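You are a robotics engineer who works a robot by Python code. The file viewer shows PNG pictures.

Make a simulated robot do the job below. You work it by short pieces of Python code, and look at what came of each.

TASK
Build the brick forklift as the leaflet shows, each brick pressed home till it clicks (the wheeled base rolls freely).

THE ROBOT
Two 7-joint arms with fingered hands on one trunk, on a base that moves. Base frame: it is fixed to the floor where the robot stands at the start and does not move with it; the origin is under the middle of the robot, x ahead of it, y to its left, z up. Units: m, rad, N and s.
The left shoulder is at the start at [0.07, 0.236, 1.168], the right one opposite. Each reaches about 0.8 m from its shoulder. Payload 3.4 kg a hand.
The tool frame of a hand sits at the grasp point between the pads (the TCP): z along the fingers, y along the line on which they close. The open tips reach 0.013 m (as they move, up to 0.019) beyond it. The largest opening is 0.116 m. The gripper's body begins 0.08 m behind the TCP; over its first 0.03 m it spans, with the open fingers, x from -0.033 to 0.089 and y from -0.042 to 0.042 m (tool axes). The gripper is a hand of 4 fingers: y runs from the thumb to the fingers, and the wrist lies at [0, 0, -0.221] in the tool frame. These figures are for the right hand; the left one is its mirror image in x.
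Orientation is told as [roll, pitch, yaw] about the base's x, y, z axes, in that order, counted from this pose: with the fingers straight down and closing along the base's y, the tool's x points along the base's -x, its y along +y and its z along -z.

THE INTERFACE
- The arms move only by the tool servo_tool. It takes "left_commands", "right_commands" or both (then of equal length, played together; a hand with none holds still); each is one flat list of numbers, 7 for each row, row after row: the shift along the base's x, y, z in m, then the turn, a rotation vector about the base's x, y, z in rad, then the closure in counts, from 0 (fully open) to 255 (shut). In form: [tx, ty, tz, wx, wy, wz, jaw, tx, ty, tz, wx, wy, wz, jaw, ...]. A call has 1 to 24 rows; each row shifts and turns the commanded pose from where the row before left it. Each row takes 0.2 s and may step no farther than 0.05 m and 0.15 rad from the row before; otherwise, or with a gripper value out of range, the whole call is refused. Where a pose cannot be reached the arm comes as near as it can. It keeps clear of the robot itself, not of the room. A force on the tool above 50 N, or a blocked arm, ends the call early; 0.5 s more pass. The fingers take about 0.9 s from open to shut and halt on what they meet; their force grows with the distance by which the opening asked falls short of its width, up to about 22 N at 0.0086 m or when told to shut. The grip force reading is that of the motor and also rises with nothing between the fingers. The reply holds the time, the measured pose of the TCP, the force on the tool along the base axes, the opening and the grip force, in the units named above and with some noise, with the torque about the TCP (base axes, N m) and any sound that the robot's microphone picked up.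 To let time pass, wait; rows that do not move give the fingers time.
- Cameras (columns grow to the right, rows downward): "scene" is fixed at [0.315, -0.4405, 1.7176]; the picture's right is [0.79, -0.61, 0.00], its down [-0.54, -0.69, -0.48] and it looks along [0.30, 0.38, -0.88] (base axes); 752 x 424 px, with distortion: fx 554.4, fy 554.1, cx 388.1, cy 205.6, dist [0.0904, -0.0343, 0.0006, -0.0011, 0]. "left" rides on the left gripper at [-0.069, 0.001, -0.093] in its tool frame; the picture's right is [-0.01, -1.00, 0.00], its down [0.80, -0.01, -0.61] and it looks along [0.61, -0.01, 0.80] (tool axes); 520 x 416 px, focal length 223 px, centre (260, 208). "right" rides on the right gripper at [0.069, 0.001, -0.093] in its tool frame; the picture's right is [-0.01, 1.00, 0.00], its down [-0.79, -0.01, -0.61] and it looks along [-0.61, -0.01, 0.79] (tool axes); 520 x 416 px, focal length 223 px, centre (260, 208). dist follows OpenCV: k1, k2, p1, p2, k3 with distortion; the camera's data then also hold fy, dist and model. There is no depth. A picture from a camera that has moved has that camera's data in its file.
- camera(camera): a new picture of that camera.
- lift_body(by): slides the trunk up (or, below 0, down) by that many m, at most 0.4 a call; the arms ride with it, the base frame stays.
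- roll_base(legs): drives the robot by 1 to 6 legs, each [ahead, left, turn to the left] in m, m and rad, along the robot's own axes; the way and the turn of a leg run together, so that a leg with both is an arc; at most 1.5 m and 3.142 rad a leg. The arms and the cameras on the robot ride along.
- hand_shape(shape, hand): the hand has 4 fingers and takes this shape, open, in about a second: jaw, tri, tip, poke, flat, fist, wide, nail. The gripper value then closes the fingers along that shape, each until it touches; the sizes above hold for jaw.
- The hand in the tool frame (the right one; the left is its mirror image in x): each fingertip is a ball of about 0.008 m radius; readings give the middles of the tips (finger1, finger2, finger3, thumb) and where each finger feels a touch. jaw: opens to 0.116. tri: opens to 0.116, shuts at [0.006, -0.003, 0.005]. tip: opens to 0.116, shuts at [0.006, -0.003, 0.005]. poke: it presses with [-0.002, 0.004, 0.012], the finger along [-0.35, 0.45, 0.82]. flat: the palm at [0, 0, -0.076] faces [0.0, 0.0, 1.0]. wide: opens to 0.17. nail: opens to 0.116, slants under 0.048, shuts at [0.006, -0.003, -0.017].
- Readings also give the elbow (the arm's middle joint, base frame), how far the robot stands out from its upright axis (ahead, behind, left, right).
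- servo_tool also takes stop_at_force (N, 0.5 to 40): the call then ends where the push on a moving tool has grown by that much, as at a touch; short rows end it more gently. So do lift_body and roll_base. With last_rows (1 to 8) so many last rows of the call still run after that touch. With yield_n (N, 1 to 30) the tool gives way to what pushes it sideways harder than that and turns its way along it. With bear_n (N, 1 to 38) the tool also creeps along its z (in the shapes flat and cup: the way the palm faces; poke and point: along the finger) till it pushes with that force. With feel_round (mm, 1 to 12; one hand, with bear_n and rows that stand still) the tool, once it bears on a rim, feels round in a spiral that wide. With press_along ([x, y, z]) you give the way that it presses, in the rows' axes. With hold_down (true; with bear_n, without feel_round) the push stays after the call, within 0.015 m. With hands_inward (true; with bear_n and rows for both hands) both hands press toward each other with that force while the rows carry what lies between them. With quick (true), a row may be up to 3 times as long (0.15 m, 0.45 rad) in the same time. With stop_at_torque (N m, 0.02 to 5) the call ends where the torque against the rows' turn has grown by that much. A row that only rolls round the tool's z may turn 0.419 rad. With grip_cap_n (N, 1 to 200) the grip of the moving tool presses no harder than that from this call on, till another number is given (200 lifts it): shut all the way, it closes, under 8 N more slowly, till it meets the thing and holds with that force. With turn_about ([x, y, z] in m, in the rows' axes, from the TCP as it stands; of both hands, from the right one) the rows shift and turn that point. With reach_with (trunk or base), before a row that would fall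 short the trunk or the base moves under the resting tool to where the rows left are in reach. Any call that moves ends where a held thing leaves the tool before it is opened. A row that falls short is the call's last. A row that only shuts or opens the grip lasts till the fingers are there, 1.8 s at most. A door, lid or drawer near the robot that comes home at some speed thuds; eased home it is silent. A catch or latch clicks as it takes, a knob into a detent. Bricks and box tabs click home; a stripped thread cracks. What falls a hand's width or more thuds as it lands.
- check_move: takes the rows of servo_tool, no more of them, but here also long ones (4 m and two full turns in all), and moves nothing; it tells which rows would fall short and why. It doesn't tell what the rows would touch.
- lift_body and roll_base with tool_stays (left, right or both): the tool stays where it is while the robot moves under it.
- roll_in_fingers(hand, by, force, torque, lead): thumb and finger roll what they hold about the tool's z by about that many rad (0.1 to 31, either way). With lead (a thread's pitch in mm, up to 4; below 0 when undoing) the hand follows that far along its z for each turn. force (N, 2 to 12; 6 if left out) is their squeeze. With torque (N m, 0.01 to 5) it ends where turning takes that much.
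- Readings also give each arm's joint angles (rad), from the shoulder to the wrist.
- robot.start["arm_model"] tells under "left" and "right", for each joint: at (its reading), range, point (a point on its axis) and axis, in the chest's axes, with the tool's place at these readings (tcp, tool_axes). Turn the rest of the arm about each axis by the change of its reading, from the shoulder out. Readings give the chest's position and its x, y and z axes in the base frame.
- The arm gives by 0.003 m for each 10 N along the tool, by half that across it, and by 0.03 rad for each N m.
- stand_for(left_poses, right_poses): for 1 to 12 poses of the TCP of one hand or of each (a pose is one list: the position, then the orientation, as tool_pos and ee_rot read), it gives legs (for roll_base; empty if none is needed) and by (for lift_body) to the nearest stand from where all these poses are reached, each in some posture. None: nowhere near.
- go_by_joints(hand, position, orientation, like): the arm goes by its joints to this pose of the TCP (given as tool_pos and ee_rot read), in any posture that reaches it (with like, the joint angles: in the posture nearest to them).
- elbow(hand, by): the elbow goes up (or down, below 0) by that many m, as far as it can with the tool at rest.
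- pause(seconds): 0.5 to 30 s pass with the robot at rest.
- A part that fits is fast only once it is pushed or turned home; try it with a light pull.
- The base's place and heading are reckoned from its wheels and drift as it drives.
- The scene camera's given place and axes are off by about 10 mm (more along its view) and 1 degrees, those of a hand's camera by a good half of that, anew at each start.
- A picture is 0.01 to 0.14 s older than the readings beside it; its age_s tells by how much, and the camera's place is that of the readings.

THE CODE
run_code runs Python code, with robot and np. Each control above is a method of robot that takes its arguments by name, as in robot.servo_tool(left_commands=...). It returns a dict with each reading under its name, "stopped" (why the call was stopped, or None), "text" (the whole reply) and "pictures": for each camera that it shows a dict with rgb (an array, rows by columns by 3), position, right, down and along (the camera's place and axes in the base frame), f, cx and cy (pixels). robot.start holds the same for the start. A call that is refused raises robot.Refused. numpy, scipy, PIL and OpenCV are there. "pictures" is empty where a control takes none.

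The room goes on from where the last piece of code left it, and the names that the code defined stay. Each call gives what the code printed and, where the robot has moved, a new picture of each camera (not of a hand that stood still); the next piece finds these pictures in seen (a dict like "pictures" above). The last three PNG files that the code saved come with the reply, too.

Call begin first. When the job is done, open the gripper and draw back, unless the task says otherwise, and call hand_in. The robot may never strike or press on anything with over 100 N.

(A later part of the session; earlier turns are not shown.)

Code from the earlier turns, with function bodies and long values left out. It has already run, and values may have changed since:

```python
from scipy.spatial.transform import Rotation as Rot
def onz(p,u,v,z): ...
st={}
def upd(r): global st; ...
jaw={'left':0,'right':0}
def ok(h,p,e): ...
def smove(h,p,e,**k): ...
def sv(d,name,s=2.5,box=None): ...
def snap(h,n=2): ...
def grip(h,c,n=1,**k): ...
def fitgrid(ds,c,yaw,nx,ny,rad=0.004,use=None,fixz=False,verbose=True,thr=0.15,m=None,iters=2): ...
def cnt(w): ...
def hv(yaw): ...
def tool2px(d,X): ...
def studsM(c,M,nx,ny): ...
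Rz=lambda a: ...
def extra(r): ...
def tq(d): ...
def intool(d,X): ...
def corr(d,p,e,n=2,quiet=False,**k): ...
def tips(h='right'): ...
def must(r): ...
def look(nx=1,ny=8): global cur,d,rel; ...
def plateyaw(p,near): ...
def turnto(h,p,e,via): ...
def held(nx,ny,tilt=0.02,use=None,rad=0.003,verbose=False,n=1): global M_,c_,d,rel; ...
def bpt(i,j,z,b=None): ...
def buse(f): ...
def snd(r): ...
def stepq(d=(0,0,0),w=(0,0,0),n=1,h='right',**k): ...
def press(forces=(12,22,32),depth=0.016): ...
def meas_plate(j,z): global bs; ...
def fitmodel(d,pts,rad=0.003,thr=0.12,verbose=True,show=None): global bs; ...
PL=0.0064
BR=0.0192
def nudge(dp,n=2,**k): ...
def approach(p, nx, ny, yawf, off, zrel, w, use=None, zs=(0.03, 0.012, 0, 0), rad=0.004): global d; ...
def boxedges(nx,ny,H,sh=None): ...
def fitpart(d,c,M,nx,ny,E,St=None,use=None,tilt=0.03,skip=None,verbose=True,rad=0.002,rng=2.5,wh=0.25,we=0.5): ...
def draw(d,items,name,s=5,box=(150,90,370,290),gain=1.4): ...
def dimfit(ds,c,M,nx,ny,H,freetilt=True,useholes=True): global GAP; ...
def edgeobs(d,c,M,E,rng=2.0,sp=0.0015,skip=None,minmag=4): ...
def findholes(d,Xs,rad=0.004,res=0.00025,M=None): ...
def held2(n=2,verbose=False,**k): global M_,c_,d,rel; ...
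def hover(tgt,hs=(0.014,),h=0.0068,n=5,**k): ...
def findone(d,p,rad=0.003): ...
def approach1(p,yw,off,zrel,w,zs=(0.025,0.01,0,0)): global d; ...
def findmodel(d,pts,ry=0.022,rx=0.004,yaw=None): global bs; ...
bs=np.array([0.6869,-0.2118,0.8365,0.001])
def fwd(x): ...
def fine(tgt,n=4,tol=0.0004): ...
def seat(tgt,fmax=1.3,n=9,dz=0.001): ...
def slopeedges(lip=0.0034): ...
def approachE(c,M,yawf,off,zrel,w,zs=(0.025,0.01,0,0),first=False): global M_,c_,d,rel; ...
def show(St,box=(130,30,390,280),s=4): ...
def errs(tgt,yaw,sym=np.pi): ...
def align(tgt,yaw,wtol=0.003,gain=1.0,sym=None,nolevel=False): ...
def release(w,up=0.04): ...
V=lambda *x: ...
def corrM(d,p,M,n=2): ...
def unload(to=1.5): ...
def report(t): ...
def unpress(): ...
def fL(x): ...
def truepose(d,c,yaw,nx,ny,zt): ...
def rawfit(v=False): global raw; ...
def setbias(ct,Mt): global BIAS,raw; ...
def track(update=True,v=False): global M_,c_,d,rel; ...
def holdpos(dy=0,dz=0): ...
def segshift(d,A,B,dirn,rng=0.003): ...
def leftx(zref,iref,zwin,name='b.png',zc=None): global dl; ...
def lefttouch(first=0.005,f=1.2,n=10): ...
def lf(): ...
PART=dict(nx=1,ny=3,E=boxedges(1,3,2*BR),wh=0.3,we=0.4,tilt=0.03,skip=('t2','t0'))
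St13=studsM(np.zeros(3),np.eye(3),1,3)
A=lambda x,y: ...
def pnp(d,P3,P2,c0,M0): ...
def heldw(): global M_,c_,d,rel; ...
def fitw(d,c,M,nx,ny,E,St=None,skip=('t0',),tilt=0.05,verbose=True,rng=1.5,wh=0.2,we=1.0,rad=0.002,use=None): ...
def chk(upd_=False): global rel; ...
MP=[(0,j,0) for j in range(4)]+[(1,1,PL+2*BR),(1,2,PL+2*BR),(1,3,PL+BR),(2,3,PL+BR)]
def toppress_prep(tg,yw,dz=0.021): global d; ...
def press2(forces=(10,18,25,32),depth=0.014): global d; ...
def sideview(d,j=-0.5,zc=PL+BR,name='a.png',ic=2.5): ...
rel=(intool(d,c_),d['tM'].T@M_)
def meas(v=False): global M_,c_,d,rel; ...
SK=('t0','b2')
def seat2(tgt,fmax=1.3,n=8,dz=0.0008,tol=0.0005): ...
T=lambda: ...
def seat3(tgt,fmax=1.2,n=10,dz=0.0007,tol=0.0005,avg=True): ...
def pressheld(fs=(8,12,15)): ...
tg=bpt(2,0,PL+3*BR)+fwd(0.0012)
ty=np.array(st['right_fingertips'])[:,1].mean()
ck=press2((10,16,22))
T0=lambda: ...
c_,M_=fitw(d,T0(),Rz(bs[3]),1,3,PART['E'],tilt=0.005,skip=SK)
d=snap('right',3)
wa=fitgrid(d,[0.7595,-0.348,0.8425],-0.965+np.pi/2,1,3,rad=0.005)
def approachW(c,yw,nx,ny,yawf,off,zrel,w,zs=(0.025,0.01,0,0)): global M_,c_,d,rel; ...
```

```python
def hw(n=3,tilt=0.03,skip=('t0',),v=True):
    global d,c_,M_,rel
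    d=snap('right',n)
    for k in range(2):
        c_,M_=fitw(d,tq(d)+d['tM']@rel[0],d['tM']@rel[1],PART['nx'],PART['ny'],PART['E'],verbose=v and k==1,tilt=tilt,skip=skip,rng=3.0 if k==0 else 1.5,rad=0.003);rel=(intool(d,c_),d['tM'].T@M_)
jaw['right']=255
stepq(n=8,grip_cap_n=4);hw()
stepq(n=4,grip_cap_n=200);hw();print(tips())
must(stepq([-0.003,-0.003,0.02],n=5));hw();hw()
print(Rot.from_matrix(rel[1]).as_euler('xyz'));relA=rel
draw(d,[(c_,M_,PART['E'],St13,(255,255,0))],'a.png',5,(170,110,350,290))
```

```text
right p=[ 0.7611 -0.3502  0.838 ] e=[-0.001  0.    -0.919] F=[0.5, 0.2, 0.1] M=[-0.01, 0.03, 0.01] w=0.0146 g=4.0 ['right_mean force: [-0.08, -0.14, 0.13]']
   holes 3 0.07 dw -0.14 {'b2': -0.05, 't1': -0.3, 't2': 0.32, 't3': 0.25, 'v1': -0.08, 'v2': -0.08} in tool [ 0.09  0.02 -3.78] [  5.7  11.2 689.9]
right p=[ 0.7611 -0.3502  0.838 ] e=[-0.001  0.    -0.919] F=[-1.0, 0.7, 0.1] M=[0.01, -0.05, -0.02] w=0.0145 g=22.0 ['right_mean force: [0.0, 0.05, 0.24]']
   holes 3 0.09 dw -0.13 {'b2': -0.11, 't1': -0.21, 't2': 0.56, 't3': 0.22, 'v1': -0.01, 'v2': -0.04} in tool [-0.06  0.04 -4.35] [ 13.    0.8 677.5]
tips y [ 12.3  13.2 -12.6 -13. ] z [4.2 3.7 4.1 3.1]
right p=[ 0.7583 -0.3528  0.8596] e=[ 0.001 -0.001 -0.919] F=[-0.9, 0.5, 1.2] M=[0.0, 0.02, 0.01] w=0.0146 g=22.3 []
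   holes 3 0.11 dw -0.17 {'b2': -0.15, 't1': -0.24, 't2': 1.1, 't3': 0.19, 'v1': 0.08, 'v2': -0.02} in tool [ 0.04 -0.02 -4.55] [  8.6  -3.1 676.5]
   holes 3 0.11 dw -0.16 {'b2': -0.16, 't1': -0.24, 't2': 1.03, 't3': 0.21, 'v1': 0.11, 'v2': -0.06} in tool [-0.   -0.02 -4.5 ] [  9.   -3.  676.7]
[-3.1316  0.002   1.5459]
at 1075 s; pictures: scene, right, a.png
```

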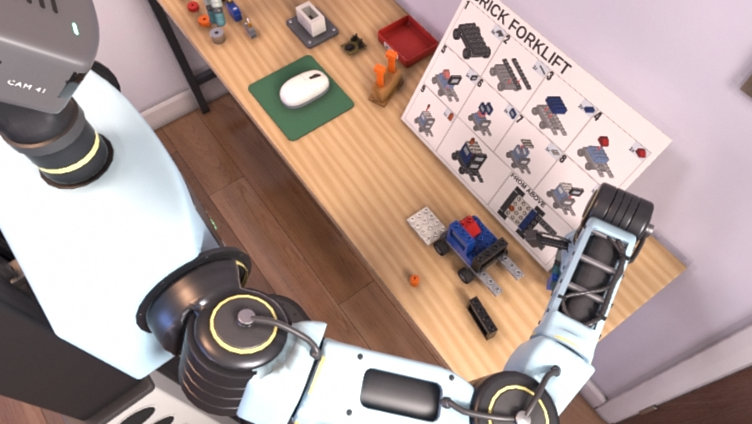

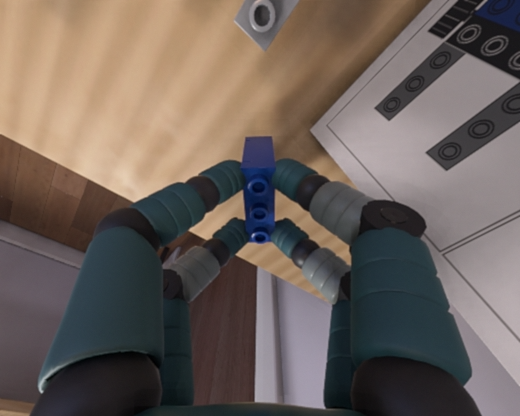

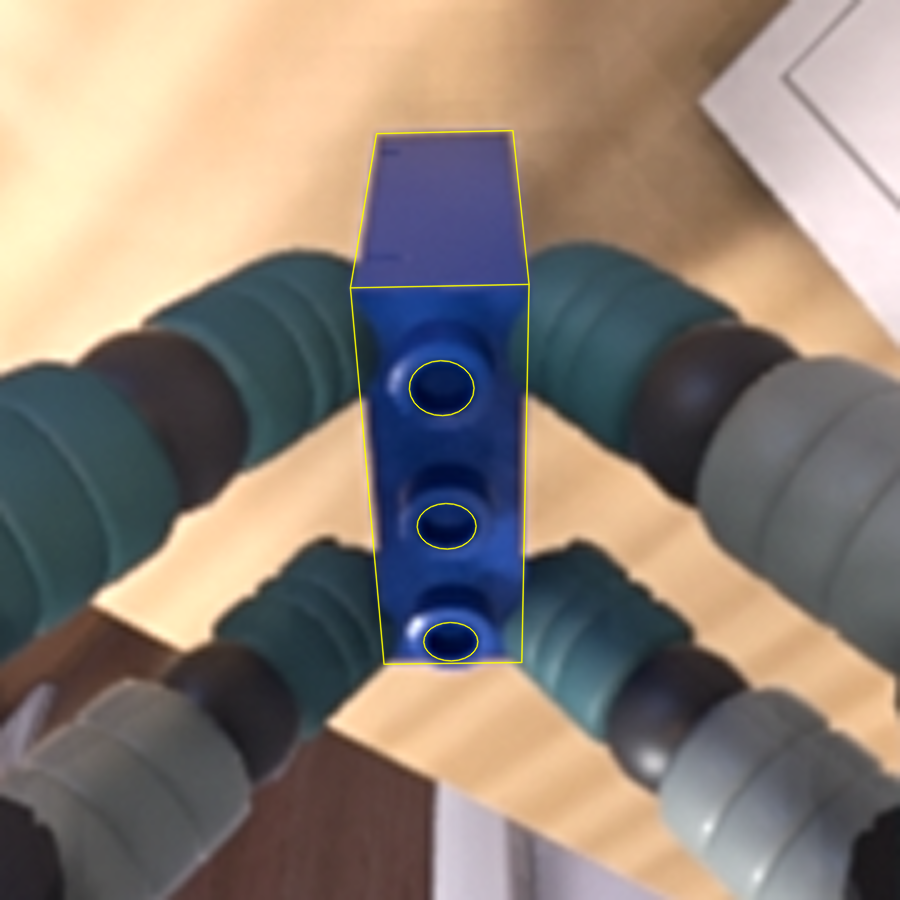

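```python
T=lambda:bpt(2,3,PL+3*BR);t=T()
must(smove('right',[0.745,-0.35,0.96],[0,0,-0.92]))
must(smove('right',[t[0]+0.002,t[1],0.96],[0,0,bs[3]-np.pi/2-0.025]))
must(smove('right',[t[0]+0.003,t[1],0.93],[0,0,bs[3]-np.pi/2-0.025]));upd(robot.pause(seconds=0.5))
hw();rel_g=rel;rel=relA
MP=[(0,j,0) for j in range(4)]+[(1,1,PL+2*BR),(1,2,PL+2*BR),(1,0,PL+3*BR)]
findmodel(d,MP,ry=0.008,rx=0.004)
c_=tq(d)+d['tM']@rel[0];M_=d['tM']@rel[1];report(T())
show(St13,(150,70,330,260),5)
```

```text
right p=[ 0.7452 -0.3499  0.9607] e=[ 0.001 -0.001 -0.917] F=[0.2, -0.1, -0.2] M=[0.0, 0.06, 0.0] w=0.0145 g=22.0 ['right_touch: [[0.0176, 0.0078, 0.0039], [-0.0194, 0.0085, 0.0028], [-0.0184, -0.0067, 0.0045], [0.0184, -0.0081, 0.0033]]']
right p=[ 0.7183 -0.1935  0.9617] e=[ 0.004  0.    -1.625] F=[-0.3, 0.0, -0.2] M=[-0.01, 0.01, 0.0] w=0.0145 g=22.4 ['right_touch: [[0.0175, 0.007, 0.0046], [-0.0189, 0.0085, 0.0037], [-0.0182, -0.0069, 0.0038], [0.0179, -0.0078, 0.003]]']
right p=[ 0.7183 -0.1957  0.9292] e=[ 0.     0.002 -1.624] F=[-0.5, 0.2, 0.0] M=[-0.03, -0.02, 0.01] w=0.0146 g=22.1 ['right_touch: [[0.0184, 0.0068, 0.0039], [-0.0194, 0.008, 0.003], [-0.018, -0.0065, 0.0043], [0.0187, -0.0078, 0.0027]]']
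   holes 3 0.15 dw -0.11 {'b2': 0.01, 't1': 0.09, 't2': 0.73, 't3': 0.16, 'v1': -0.22, 'v2': 0.32} in tool [-0.11  0.28 -4.5 ] [ 14.3   4.  -25.3]
   shift [ 0.  -0.8] score 0.39535508 next 0.15103242
   model [ 0.6912 -0.2029  0.8377 -0.0219] n 6 / 7 rms 0.27
   ERR mm [ -2.74  -0.41 -31.45] mrad [-11.9   2.3   6.4] in tool [-0.  -0.  -4.5] model [ 0.6912 -0.2029  0.8377 -0.0219]
at 1079 s; pictures: scene, right, a.png
```

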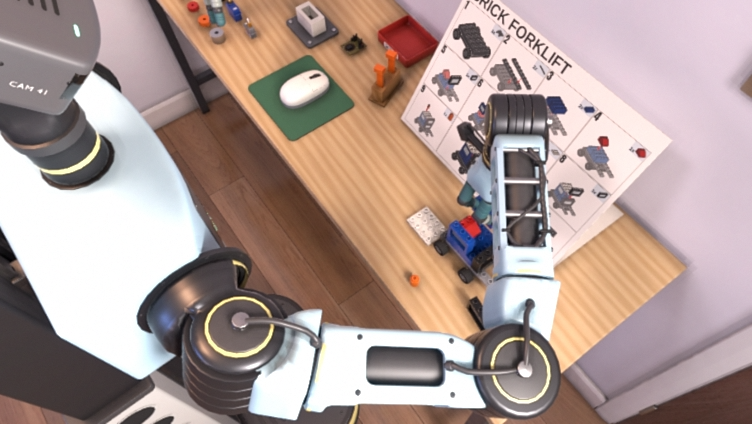

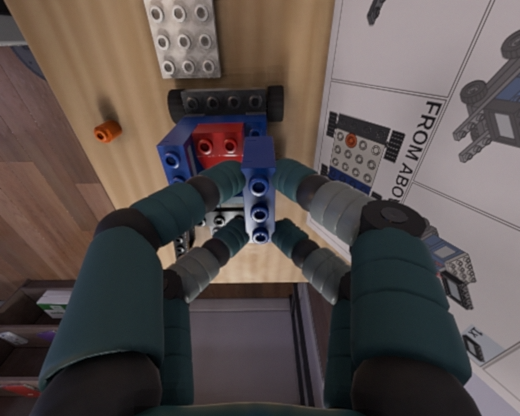

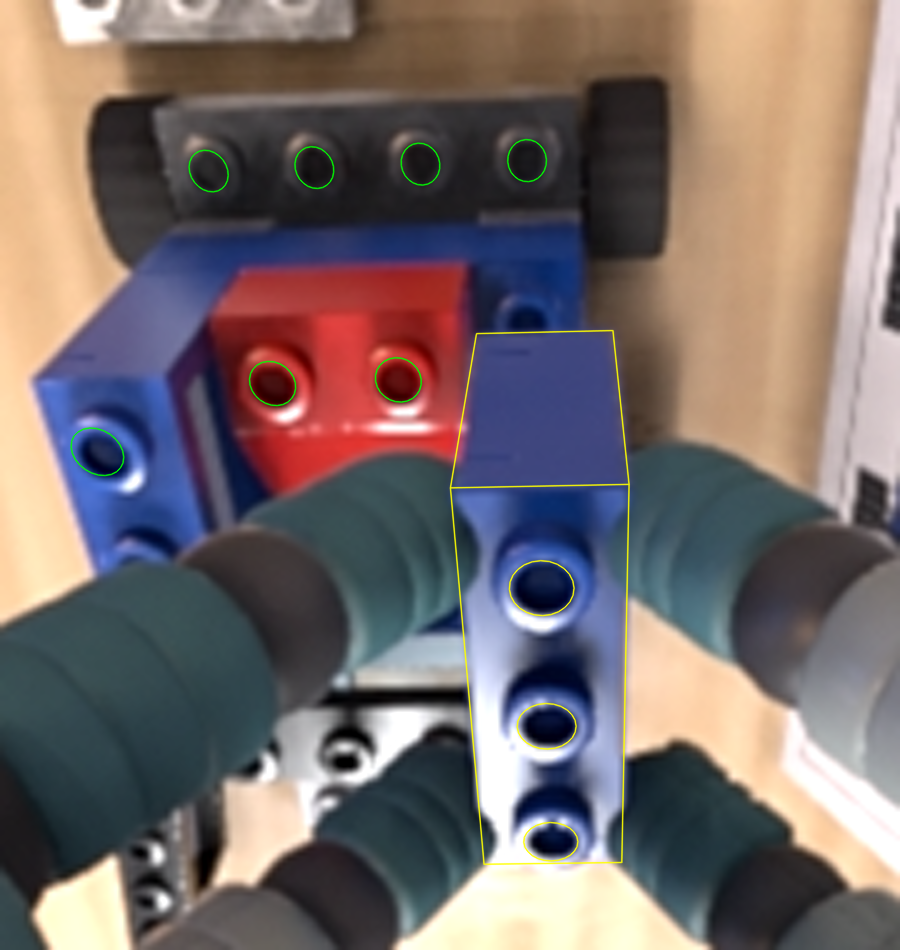

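```python
SK=('t0',);rel=rel_g
T=lambda:bpt(2,3,PL+3*BR)+fwd(0.001)+V(0,0,-0.0007)
meas();report(T())
align(T()+V(0.0025,0,0.024),bs[3]);meas();report(T())
align(T()+V(0.0025,0,0.014),bs[3],wtol=0.005);meas();report(T())
align(T()+V(0.0012,0,0.0075),bs[3],wtol=0.007);meas(True);report(T())
show(St13,(150,70,330,260),5);sv(d,'b.png',12,(215,115,285,155))
```

```text
ERR mm [ -2.81  -1.37 -32.16] mrad [-14.2  -2.8   3.5] in tool [-0.1  0.3 -4.5] model [ 0.6913 -0.2029  0.8377 -0.0213]
   ERR mm [ -2.09   0.57 -24.26] mrad [ 0.9 -0.3  5.8] in tool [-0.1  0.3 -4.5] model [ 0.6906 -0.203   0.837  -0.0183]
   ERR mm [ -1.73   1.11 -12.82] mrad [ 4.8 -0.9 -4.2] in tool [-0.1  0.3 -4.6] model [ 0.6904 -0.2024  0.838  -0.0187]
   holes 3 0.12 dw -0.1 {'b2': -0.07, 't1': 0.16, 't2': 0.67, 't3': 0.22, 'v1': -0.23, 'v2': 0.07} in tool [-0.16  0.12 -4.32] [-1.1 -2.4 -9.3]
   model [ 0.6911 -0.2026  0.8369 -0.0195] n 5 / 7 rms 0.27
   ERR mm [-1.06 -0.33 -7.67] mrad [  1.2   2.4 -10.2] in tool [-0.2  0.1 -4.3] model [ 0.6911 -0.2026  0.8369 -0.0195]
at 1083 s; pictures: scene, right, a.png, b.png
```

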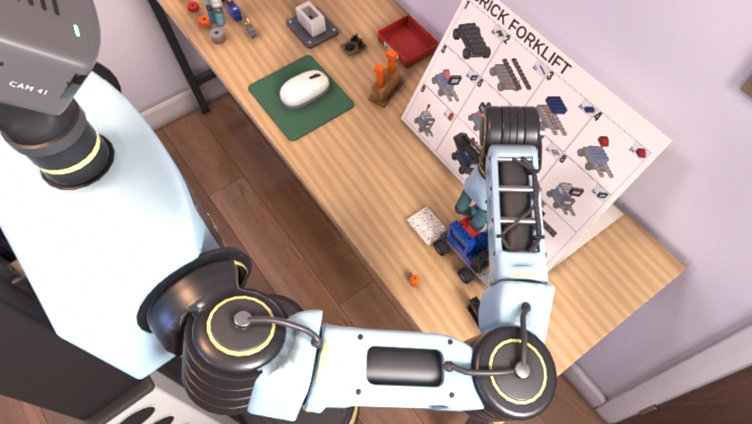

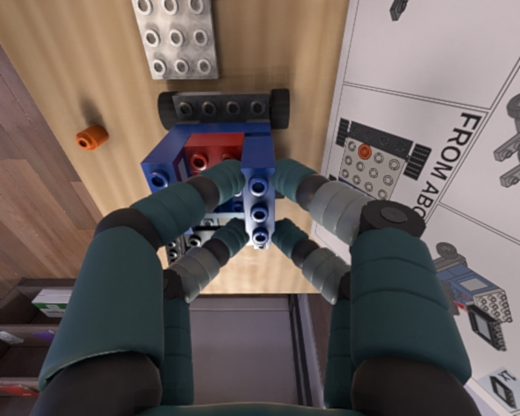

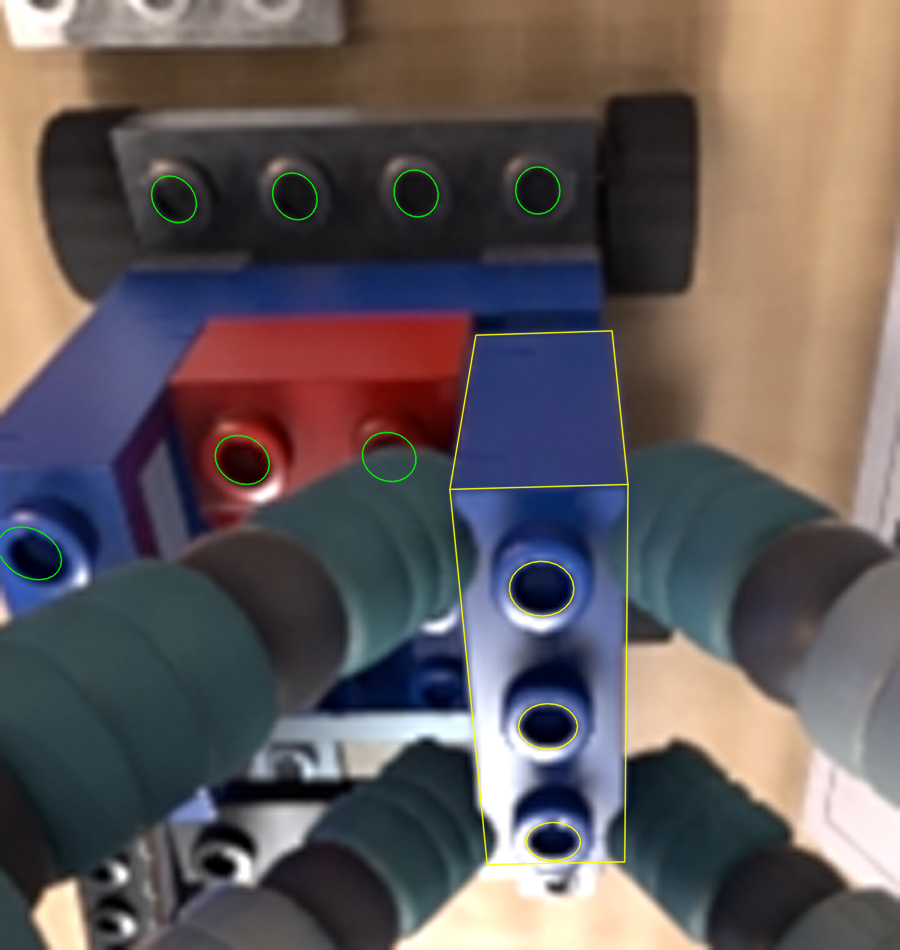

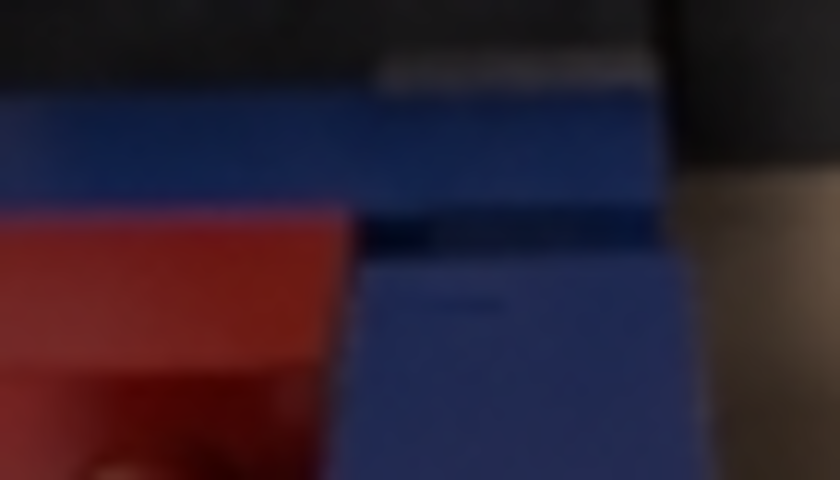

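```python
MP=[(0,j,0) for j in range(4)]+[(1,1,PL+2*BR),(1,0,PL+3*BR)]
align(T()+V(0.001,0,0.007),bs[3]-0.002,wtol=0.007);meas(True);report(T())
seat3(T,n=11)
show(St13,(150,70,330,260),5);sv(d,'b.png',12,(215,115,285,155))
```

```text
holes 3 0.11 dw -0.04 {'b2': -0.01, 't1': 0.21, 't2': 0.62, 't3': 0.4, 'v1': -0.36, 'v2': -0.17} in tool [-0.2   0.1  -4.25] [ -2.6   6.  -18.7]
   model [ 0.6909 -0.203   0.837  -0.0156] n 5 / 6 rms 0.21
   ERR mm [-0.25 -0.79 -7.09] mrad [ 2.5 -6.   3. ] in tool [-0.2  0.1 -4.3] model [ 0.6909 -0.203   0.837  -0.0156]
F [ 0.02 -0.6  -0.31] M [0.01, 0.01, -0.02] [] []
   ERR mm [-0.07  0.07 -6.66] mrad [ 2.4 -6.8  3. ] in tool [-0.2  0.1 -4.3] model [ 0.6901 -0.203   0.8368 -0.0162]
F [ 0.4  -0.32  0.11] M [0.01, 0.03, 0.0] [] []
   ERR mm [-0.78  0.07 -6.43] mrad [ 3.1 -0.3  1. ] in tool [-0.2  0.1 -4.2] model [ 0.6908 -0.2033  0.8368 -0.0175]
F [0.13 0.05 0.06] M [0.0, -0.01, -0.02] [] []
   ERR mm [ 0.19  0.22 -4.54] mrad [ 3.  -2.2  2.8] in tool [-0.2  0.1 -4.2] model [ 0.6911 -0.2036  0.8372 -0.0159]
F [-0.02  0.1  -0.35] M [0.0, 0.02, 0.0] [] []
   ERR mm [ 0.25  0.27 -4.46] mrad [ 2.9 -2.7  3.9] in tool [-0.2  0.1 -4.2] model [ 0.6912 -0.2036  0.8373 -0.0148]
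F [-0.55 -0.05  0.26] M [0.0, 0.0, -0.01] [] []
   ERR mm [ 0.16  0.13 -3.17] mrad [ 2.9 -9.2  2. ] in tool [-0.2  0.1 -4.2] model [ 0.6907 -0.2029  0.8373 -0.0161]
F [-0.17 -0.12  1.15] M [-0.02, 0.01, 0.02] [] []
   ERR mm [ 0.07  0.13 -3.19] mrad [ 3.1 -4.5  1.4] in tool [-0.3  0.1 -4.3] model [ 0.6906 -0.2032  0.837  -0.0162]
F [-0.54 -0.35  0.8 ] M [0.02, -0.01, 0.0] [] []
   ERR mm [ 0.    0.11 -3.19] mrad [ 3.7 -3.1  0.3] in tool [-0.2  0.1 -4.3] model [ 0.6905 -0.2031  0.837  -0.0167]
F [-0.13 -0.4   2.73] M [0.02, 0.02, 0.05] [] []
   ERR mm [ 0.32  0.09 -3.04] mrad [ 3.3 -9.9  6.7] in tool [-0.1  0.1 -4.6] model [ 0.6908 -0.2032  0.8375 -0.0089]
at 1092 s; pictures: scene, right, a.png, b.png
```

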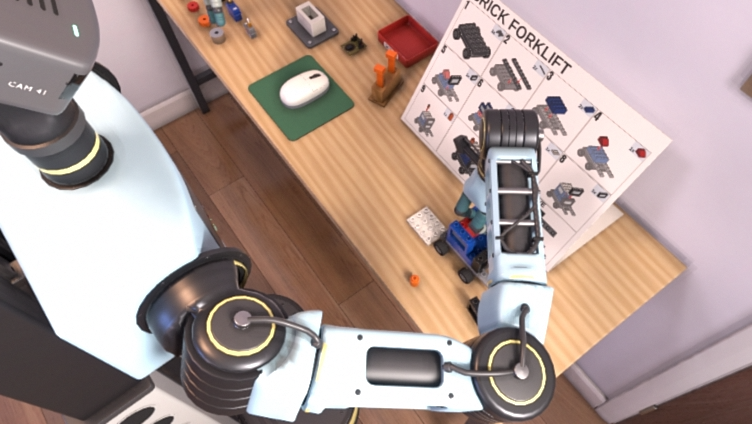

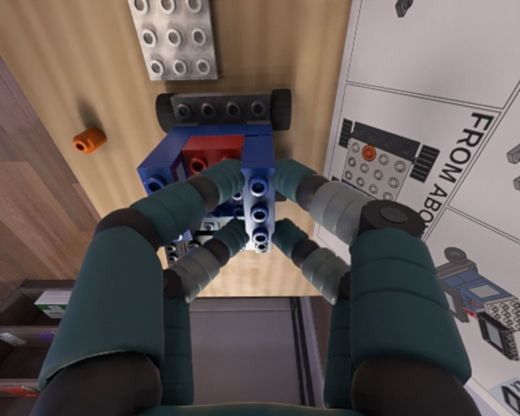

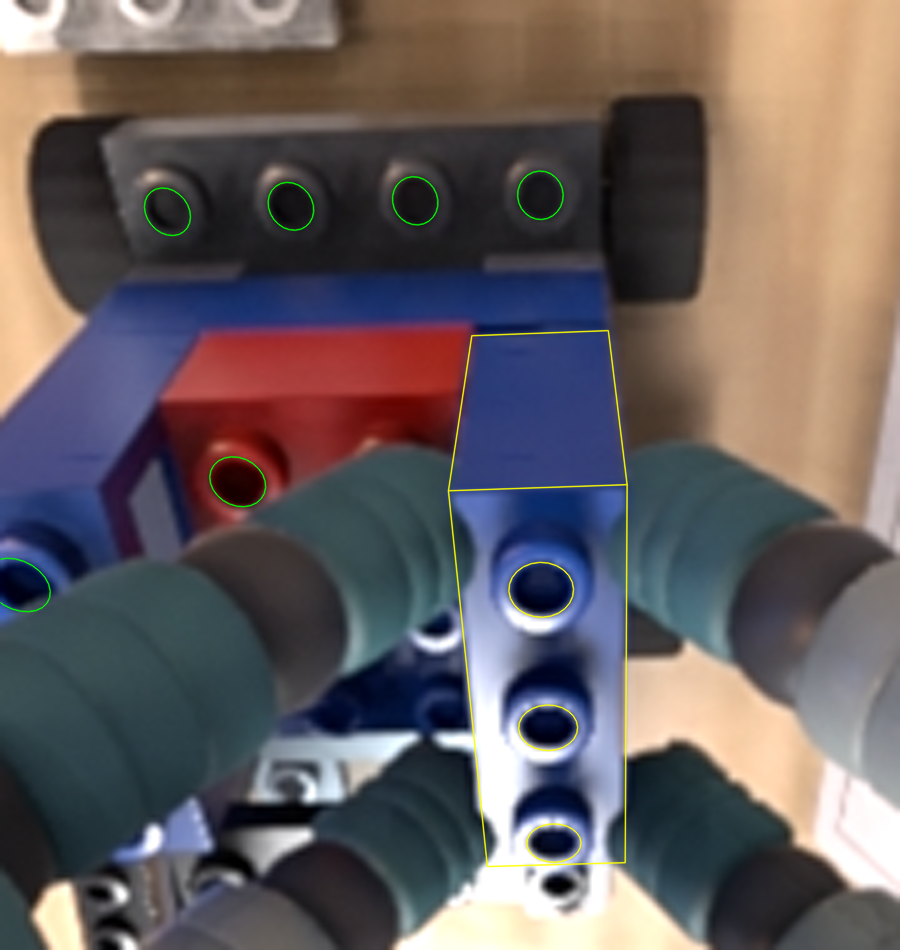

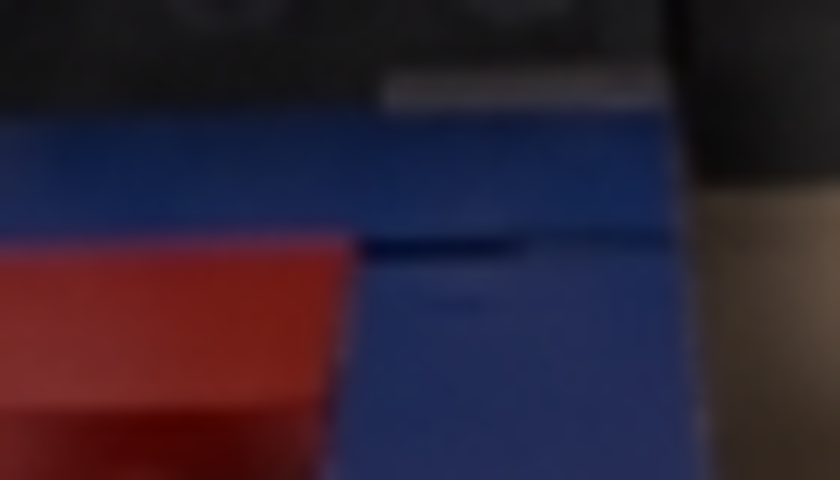

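```python
ck=pressheld();print('click',ck)
show(St13,(150,70,330,260),5);sv(d,'b.png',12,(215,115,285,155))
```

```text
right p=[ 0.7155 -0.197   0.8977] e=[ 0.002 -0.012 -1.622] F=[-0.2, 0.4, 8.0] M=[0.06, 0.0, 0.05] w=0.0148 g=21.9 ['right_mean force: [0.01, 0.13, 6.11]']
   ERR mm [ 0.3   0.29 -2.22] mrad [4.  1.2 6.7] in tool [ 0.   0.  -4.9] model [ 0.691  -0.2035  0.8369 -0.0138]
right p=[ 0.715  -0.1968  0.8952] e=[ 0.004 -0.012 -1.622] F=[0.4, -0.2, 10.2] M=[0.08, 0.01, 0.01] w=0.0148 g=22.3 ['right_mean force: [-0.01, 0.17, 8.15]', 'heard: click']
   ERR mm [0.28 0.72 1.03] mrad [ 2.1 -1.9  4.6] in tool [-0.3  0.1 -4.6] model [ 0.6916 -0.2025  0.8378 -0.0164]
click True
at 1095 s; pictures: scene, right, a.png, b.png
```

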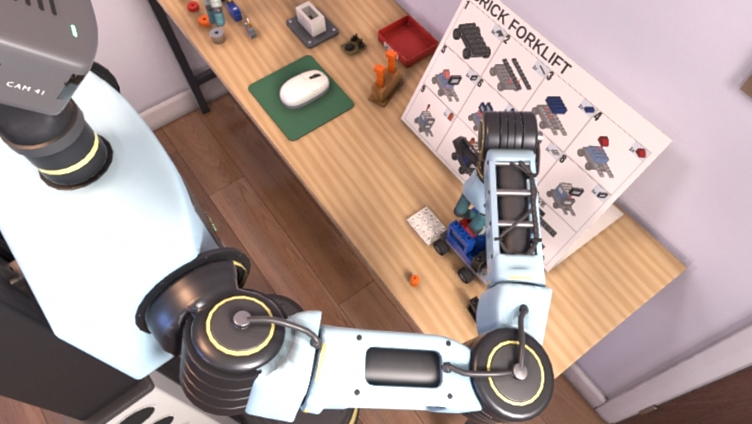

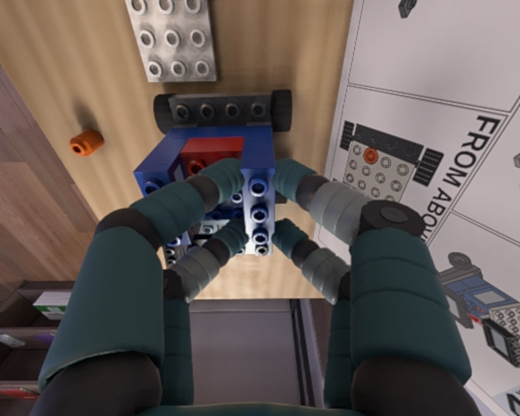

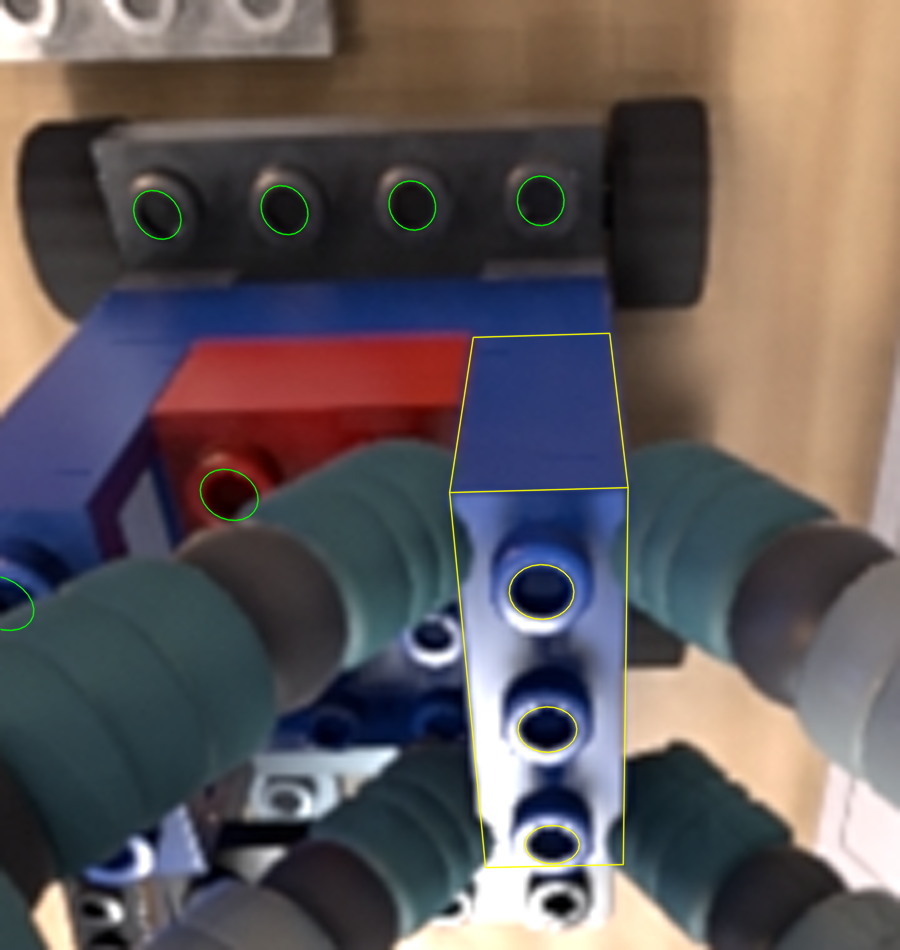

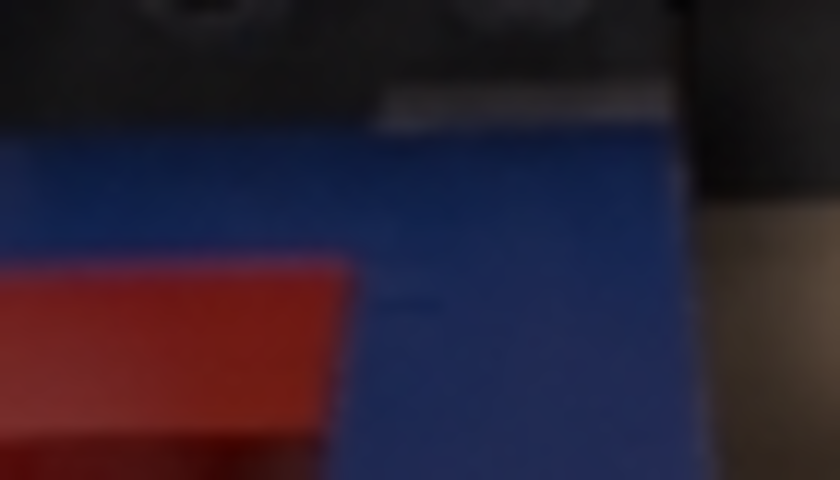

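```python
release(0.024,up=0.04)
must(smove('right',[0.69,-0.19,0.955],[0,0,-1.595]));upd(robot.pause(seconds=0.5))
jaw['right']=cnt(0.09);grip('right',jaw['right'],3)
d=snap('right',3)
MP=[(0,j,0) for j in range(4)]+[(1,1,PL+2*BR),(1,2,PL+2*BR)]+[(i,j,PL+3*BR) for i in (1,2,3) for j in (0,3)]+[(5,j,PL+2*BR) for j in range(4)]
findmodel(d,MP,ry=0.012,rx=0.004)
wp=fitgrid(d,[0.664,-0.1172,0.811],-0.035,3,4,rad=0.004)
EW=boxedges(3,4,PL);St34=studsM(np.zeros(3),np.eye(3),3,4)
draw(d,[(wp[:3],Rz(wp[3]),EW,St34,(255,0,0)),(np.zeros(3),np.eye(3),[],[bpt(*p) for p in MP],(0,255,0))],'a.png',4,(150,0,370,250))
```

```text
right p=[ 0.715  -0.1971  0.8953] e=[ 0.002 -0.012 -1.622] F=[-1.7, 0.5, 5.5] M=[0.08, 0.01, 0.0] w=0.0148 g=21.7 []
right p=[ 0.715  -0.1969  0.8955] e=[ 0.001 -0.012 -1.623] F=[0.0, -0.9, 2.2] M=[0.04, 0.0, -0.06] w=0.0149 g=22.1 []
right p=[ 0.7153 -0.197   0.8956] e=[ 0.001 -0.012 -1.622] F=[-1.0, -0.3, 2.2] M=[0.04, -0.03, -0.01] w=0.0149 g=21.5 []
right p=[ 0.7153 -0.197   0.8957] e=[ 0.    -0.014 -1.622] F=[-0.6, -0.1, 2.3] M=[0.04, 0.02, 0.01] w=0.015 g=2.4 ['right_mean force: [-0.65, -0.02, 2.3]']
right p=[ 0.7139 -0.197   0.936 ] e=[ 0.    -0.014 -1.622] F=[0.0, 0.3, 0.7] M=[0.01, 0.01, -0.03] w=0.0247 g=0.0 []
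right p=[ 0.6902 -0.1901  0.9538] e=[ 0.    -0.001 -1.598] F=[-0.4, -0.4, -0.2] M=[0.01, 0.03, -0.01] w=0.0248 g=0.0 []
   shift [-0.4 -0. ] score 0.40000007 next 0.23374417
   model [ 0.6912 -0.2033  0.8365 -0.0139] n 12 / 16 rms 0.31
fit [ 0.6643 -0.1168  0.8111 -0.0333] n [9] rms px 0.09
at 1107 s; pictures: scene, right, a.png
```

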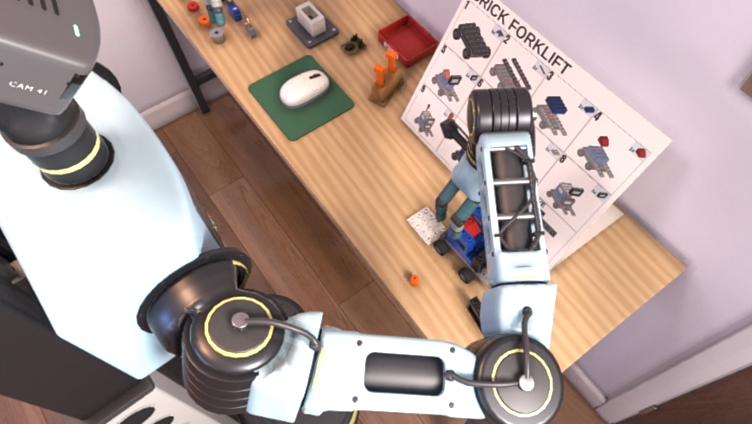

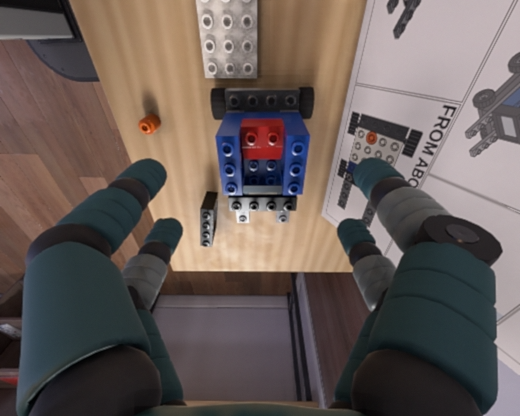

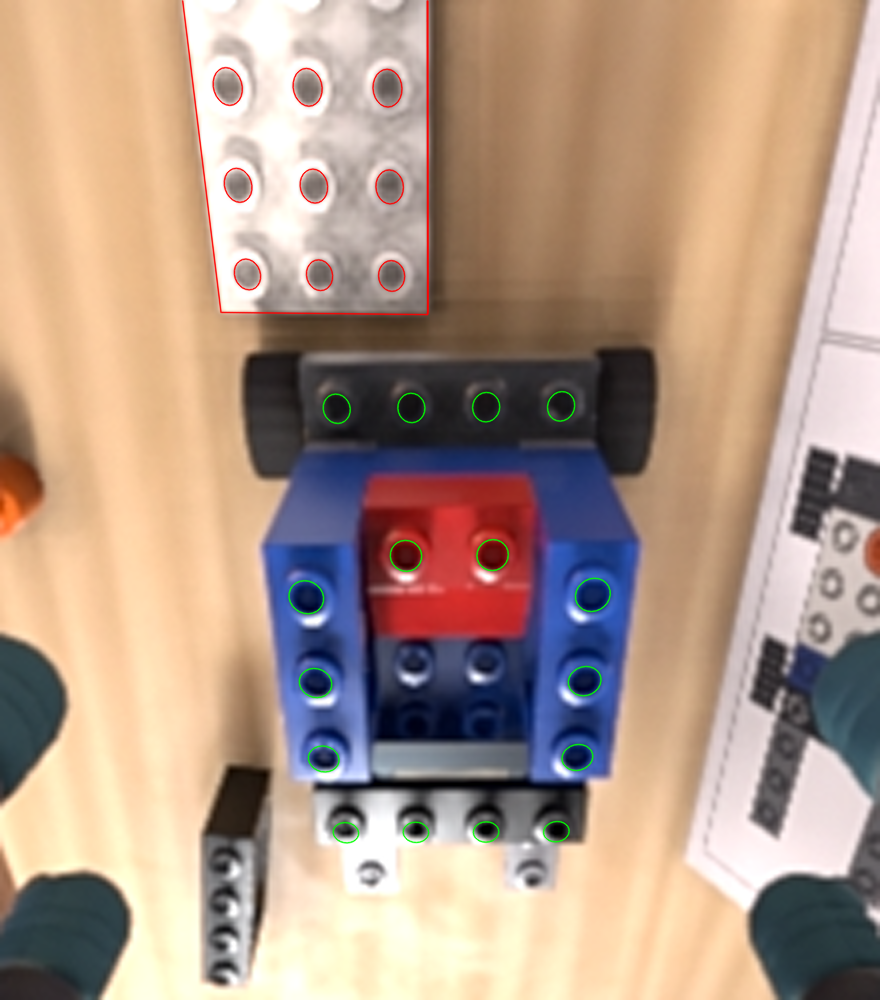

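```python
print(ok('right',[0.507,-0.04,0.93],[0,0,0]), ok('right',[0.507,-0.04,0.81],[0,0,0]))
must(smove('right',[0.666,-0.112,0.955],[0,0,-1.6]))
wp=approach(wp,3,4,lambda p:p[3]-np.pi/2,-0.003,0.0085,0.062,zs=(0.025,0.008,0))
draw(d,[(wp[:3],Rz(wp[3]),EW,St34,(255,0,0))],'a.png',3,(130,70,390,330))
```

```text
True True
right p=[ 0.6648 -0.1121  0.9546] e=[ 0.005  0.001 -1.606] F=[-0.9, -0.3, -0.1] M=[0.01, -0.01, -0.02] w=0.0898 g=0.0 []
fit [ 0.6638 -0.1171  0.8109 -0.0352] n [12] rms px 0.1
    [ 0.6644 -0.1174  0.8098 -0.0345] in tool [-2.61 -1.81 33.05] dyaw 0.0008 [-0.7, 0.1, -0.1]
    [ 0.6646 -0.1183  0.8095 -0.035 ] in tool [-2.6  -0.48 16.89] dyaw 0.0002 [-0.6, -1.1, -0.4]
    [ 0.664  -0.1179  0.8107 -0.0341] in tool [-3.28 -0.01  7.85] dyaw 0.0011 [-0.5, 0.1, -0.1]
at 1115 s; pictures: scene, right, a.png
```

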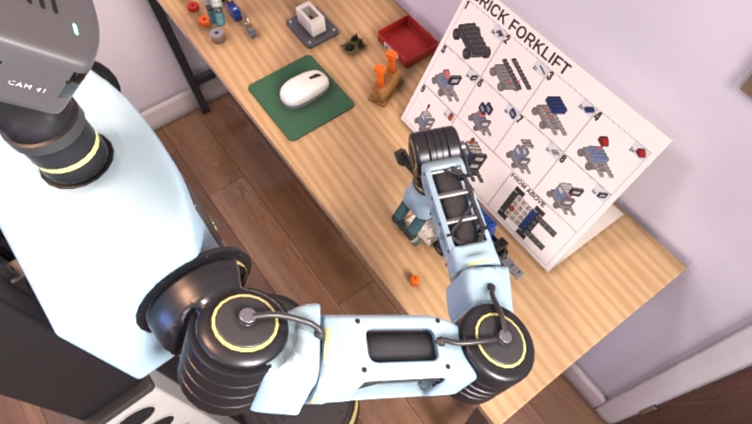

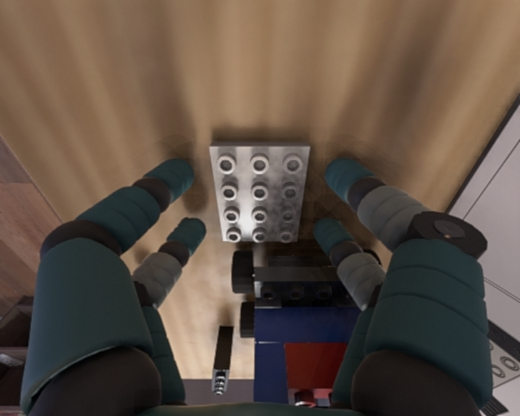

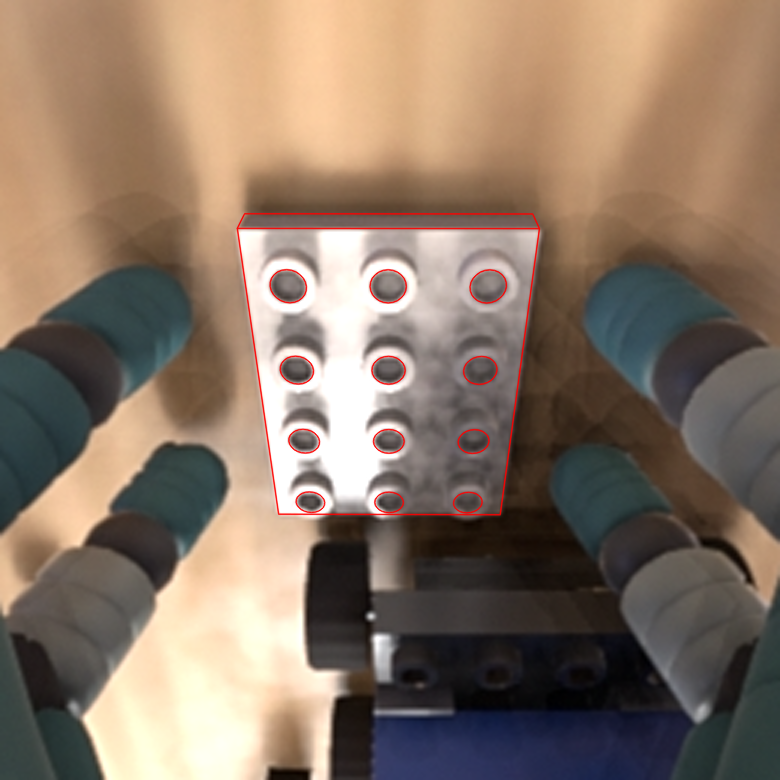

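```python
r=stepq([0,0,-0.008],n=10,stop_at_force=1.5)
r=stepq(n=4,bear_n=3)
jaw['right']=cnt(0.036)
r=stepq(n=8,bear_n=3,grip_cap_n=2);print(tips(),st.get('right_touch'))
rel=(intool(d,wp),d['tM'].T@Rz(wp[3]));look(3,4)
r=stepq([0,0.03,0],n=8,bear_n=2.5);look(3,4)
draw(d,[(cur[:3],Rz(cur[3]),EW,St34,(255,0,0))],'a.png',3,(130,70,390,330))
```

```text
STOPPED stopped in row 9 (right hand): the force on the tool changed by as much as was asked; the commanded pose now lies on the row's line, as far along as the tool got
right p=[ 0.6646 -0.1144  0.8136] e=[ 0.     0.001 -1.606] F=[0.0, 0.2, 0.3] M=[-0.04, 0.05, 0.0] w=0.062 g=0.1 []
right p=[ 0.6641 -0.1149  0.8134] e=[ 0.     0.001 -1.606] F=[0.0, 0.0, 3.2] M=[-0.07, 0.05, 0.0] w=0.062 g=0.0 ['right_mean force: [0.1, 0.02, 2.02]']
right p=[ 0.6648 -0.1144  0.8142] e=[ 0.     0.001 -1.606] F=[-0.3, 0.8, 2.5] M=[0.0, 0.01, -0.01] w=0.0443 g=1.8 ['right_mean force: [-0.2, -0.16, 3.14]']
tips y [ 30.4  29.8 -31.2 -29.7] z [4.3 4.  5.2 3.1] [[0.019, 0.0238, 0.0074], [-0.0178, 0.0271, 0.0099], [-0.0192, -0.0274, 0.0096], [0.0178, -0.0238, 0.0072]]
fit [ 0.6639 -0.1178  0.8106 -0.0461] n [12] rms px 0.2
   in tool [-4.1505 -0.1224  3.3386] tips y [ 30.4  29.8 -31.2 -29.7] z [4.3 4.  5.2 3.1]
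right p=[ 0.6646 -0.0847  0.8126] e=[ 0.     0.001 -1.606] F=[-1.1, -1.9, 3.5] M=[-0.05, 0.02, 0.01] w=0.0443 g=1.9 []
fit [ 0.664  -0.0882  0.8096 -0.0456] n [12] rms px 0.13
   in tool [-4.408   0.0031  3.1435] tips y [ 30.4  29.8 -31.2 -28.6] z [4.3 4.  5.2 3.5]
at 1123 s; pictures: scene, right, a.png
```

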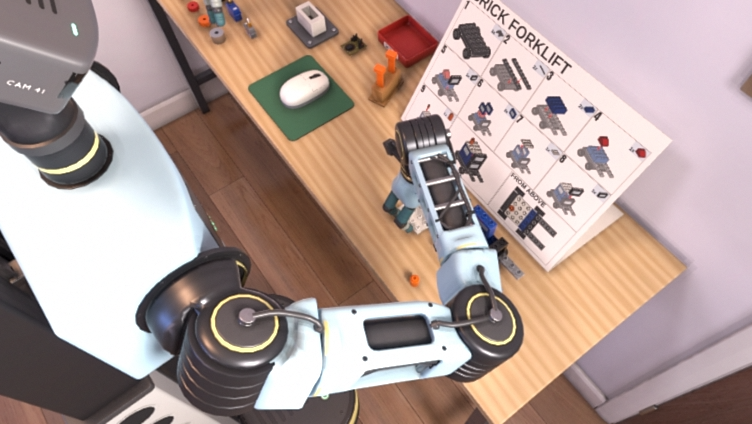

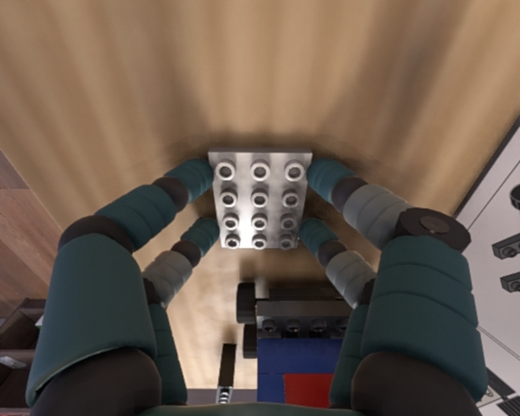

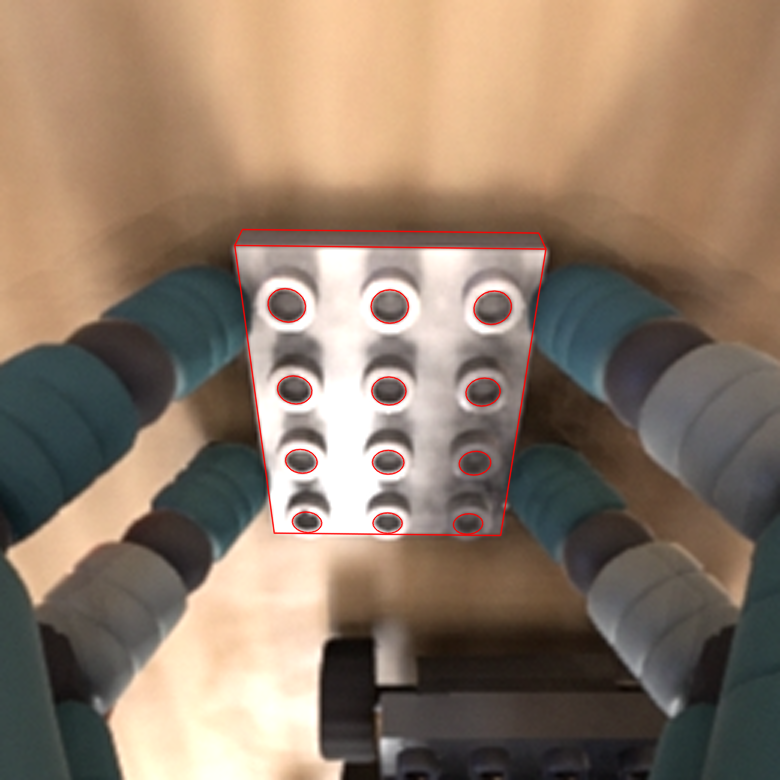

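```python
must(stepq([-0.03,0.05,0],n=12,bear_n=2.5));look(3,4)
must(stepq([0,0,0],[0,0,0.8],n=16,bear_n=2.5));look(3,4)
must(stepq([0,0,0],[0,0,0.79],n=16,bear_n=2.5));look(3,4)
must(stepq([-0.04,0,0],n=12,bear_n=2.5));look(3,4)
d=snap('right',3)
draw(d,[(cur[:3],Rz(cur[3]),EW,St34,(255,0,0))],'a.png',3,(110,0,410,300))
```

```text
right p=[ 0.6339 -0.0349  0.814 ] e=[ 0.001  0.001 -1.606] F=[0.2, -0.4, 2.1] M=[-0.01, -0.02, 0.03] w=0.0443 g=2.0 []
fit [ 0.6338 -0.0378  0.8105 -0.0464] n [12] rms px 0.16
   in tool [-4.23    0.2443  3.1703] tips y [ 30.4  29.8 -31.2 -28.6] z [4.3 4.  5.2 3.5]
right p=[ 0.634  -0.0346  0.814 ] e=[-0.001  0.002 -0.802] F=[0.0, 0.0, 1.1] M=[0.02, -0.01, -0.03] w=0.0443 g=1.6 []
fit [ 0.636  -0.0367  0.8105  0.7397] n [12] rms px 0.11
   in tool [-4.0924 -0.1404  3.2888] tips y [ 30.4  29.8 -31.2 -28.6] z [4.3 4.  5.2 3.5]
right p=[ 0.6351 -0.0344  0.8143] e=[-0.003  0.006 -0.015] F=[0.8, 0.0, 1.8] M=[0.02, 0.0, 0.01] w=0.0441 g=2.5 []
fit [ 0.6396 -0.0345  0.8102  1.5224] n [12] rms px 0.16
   in tool [-3.9988 -0.1753  3.3343] tips y [ 30.4  29.8 -31.2 -28.6] z [4.3 4.  5.2 3.5]
right p=[ 0.5956 -0.0338  0.814 ] e=[-0.003  0.004 -0.015] F=[0.8, 0.1, 2.3] M=[0.03, 0.01, -0.03] w=0.0441 g=2.6 []
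fit [ 0.6002 -0.0341  0.8103  1.5316] n [12] rms px 0.14
   in tool [-4.6033 -0.0944  3.4473] tips y [ 30.4  29.8 -31.2 -28.6] z [4.3 4.  5.2 3.5]
at 1136 s; pictures: scene, right, a.png
```

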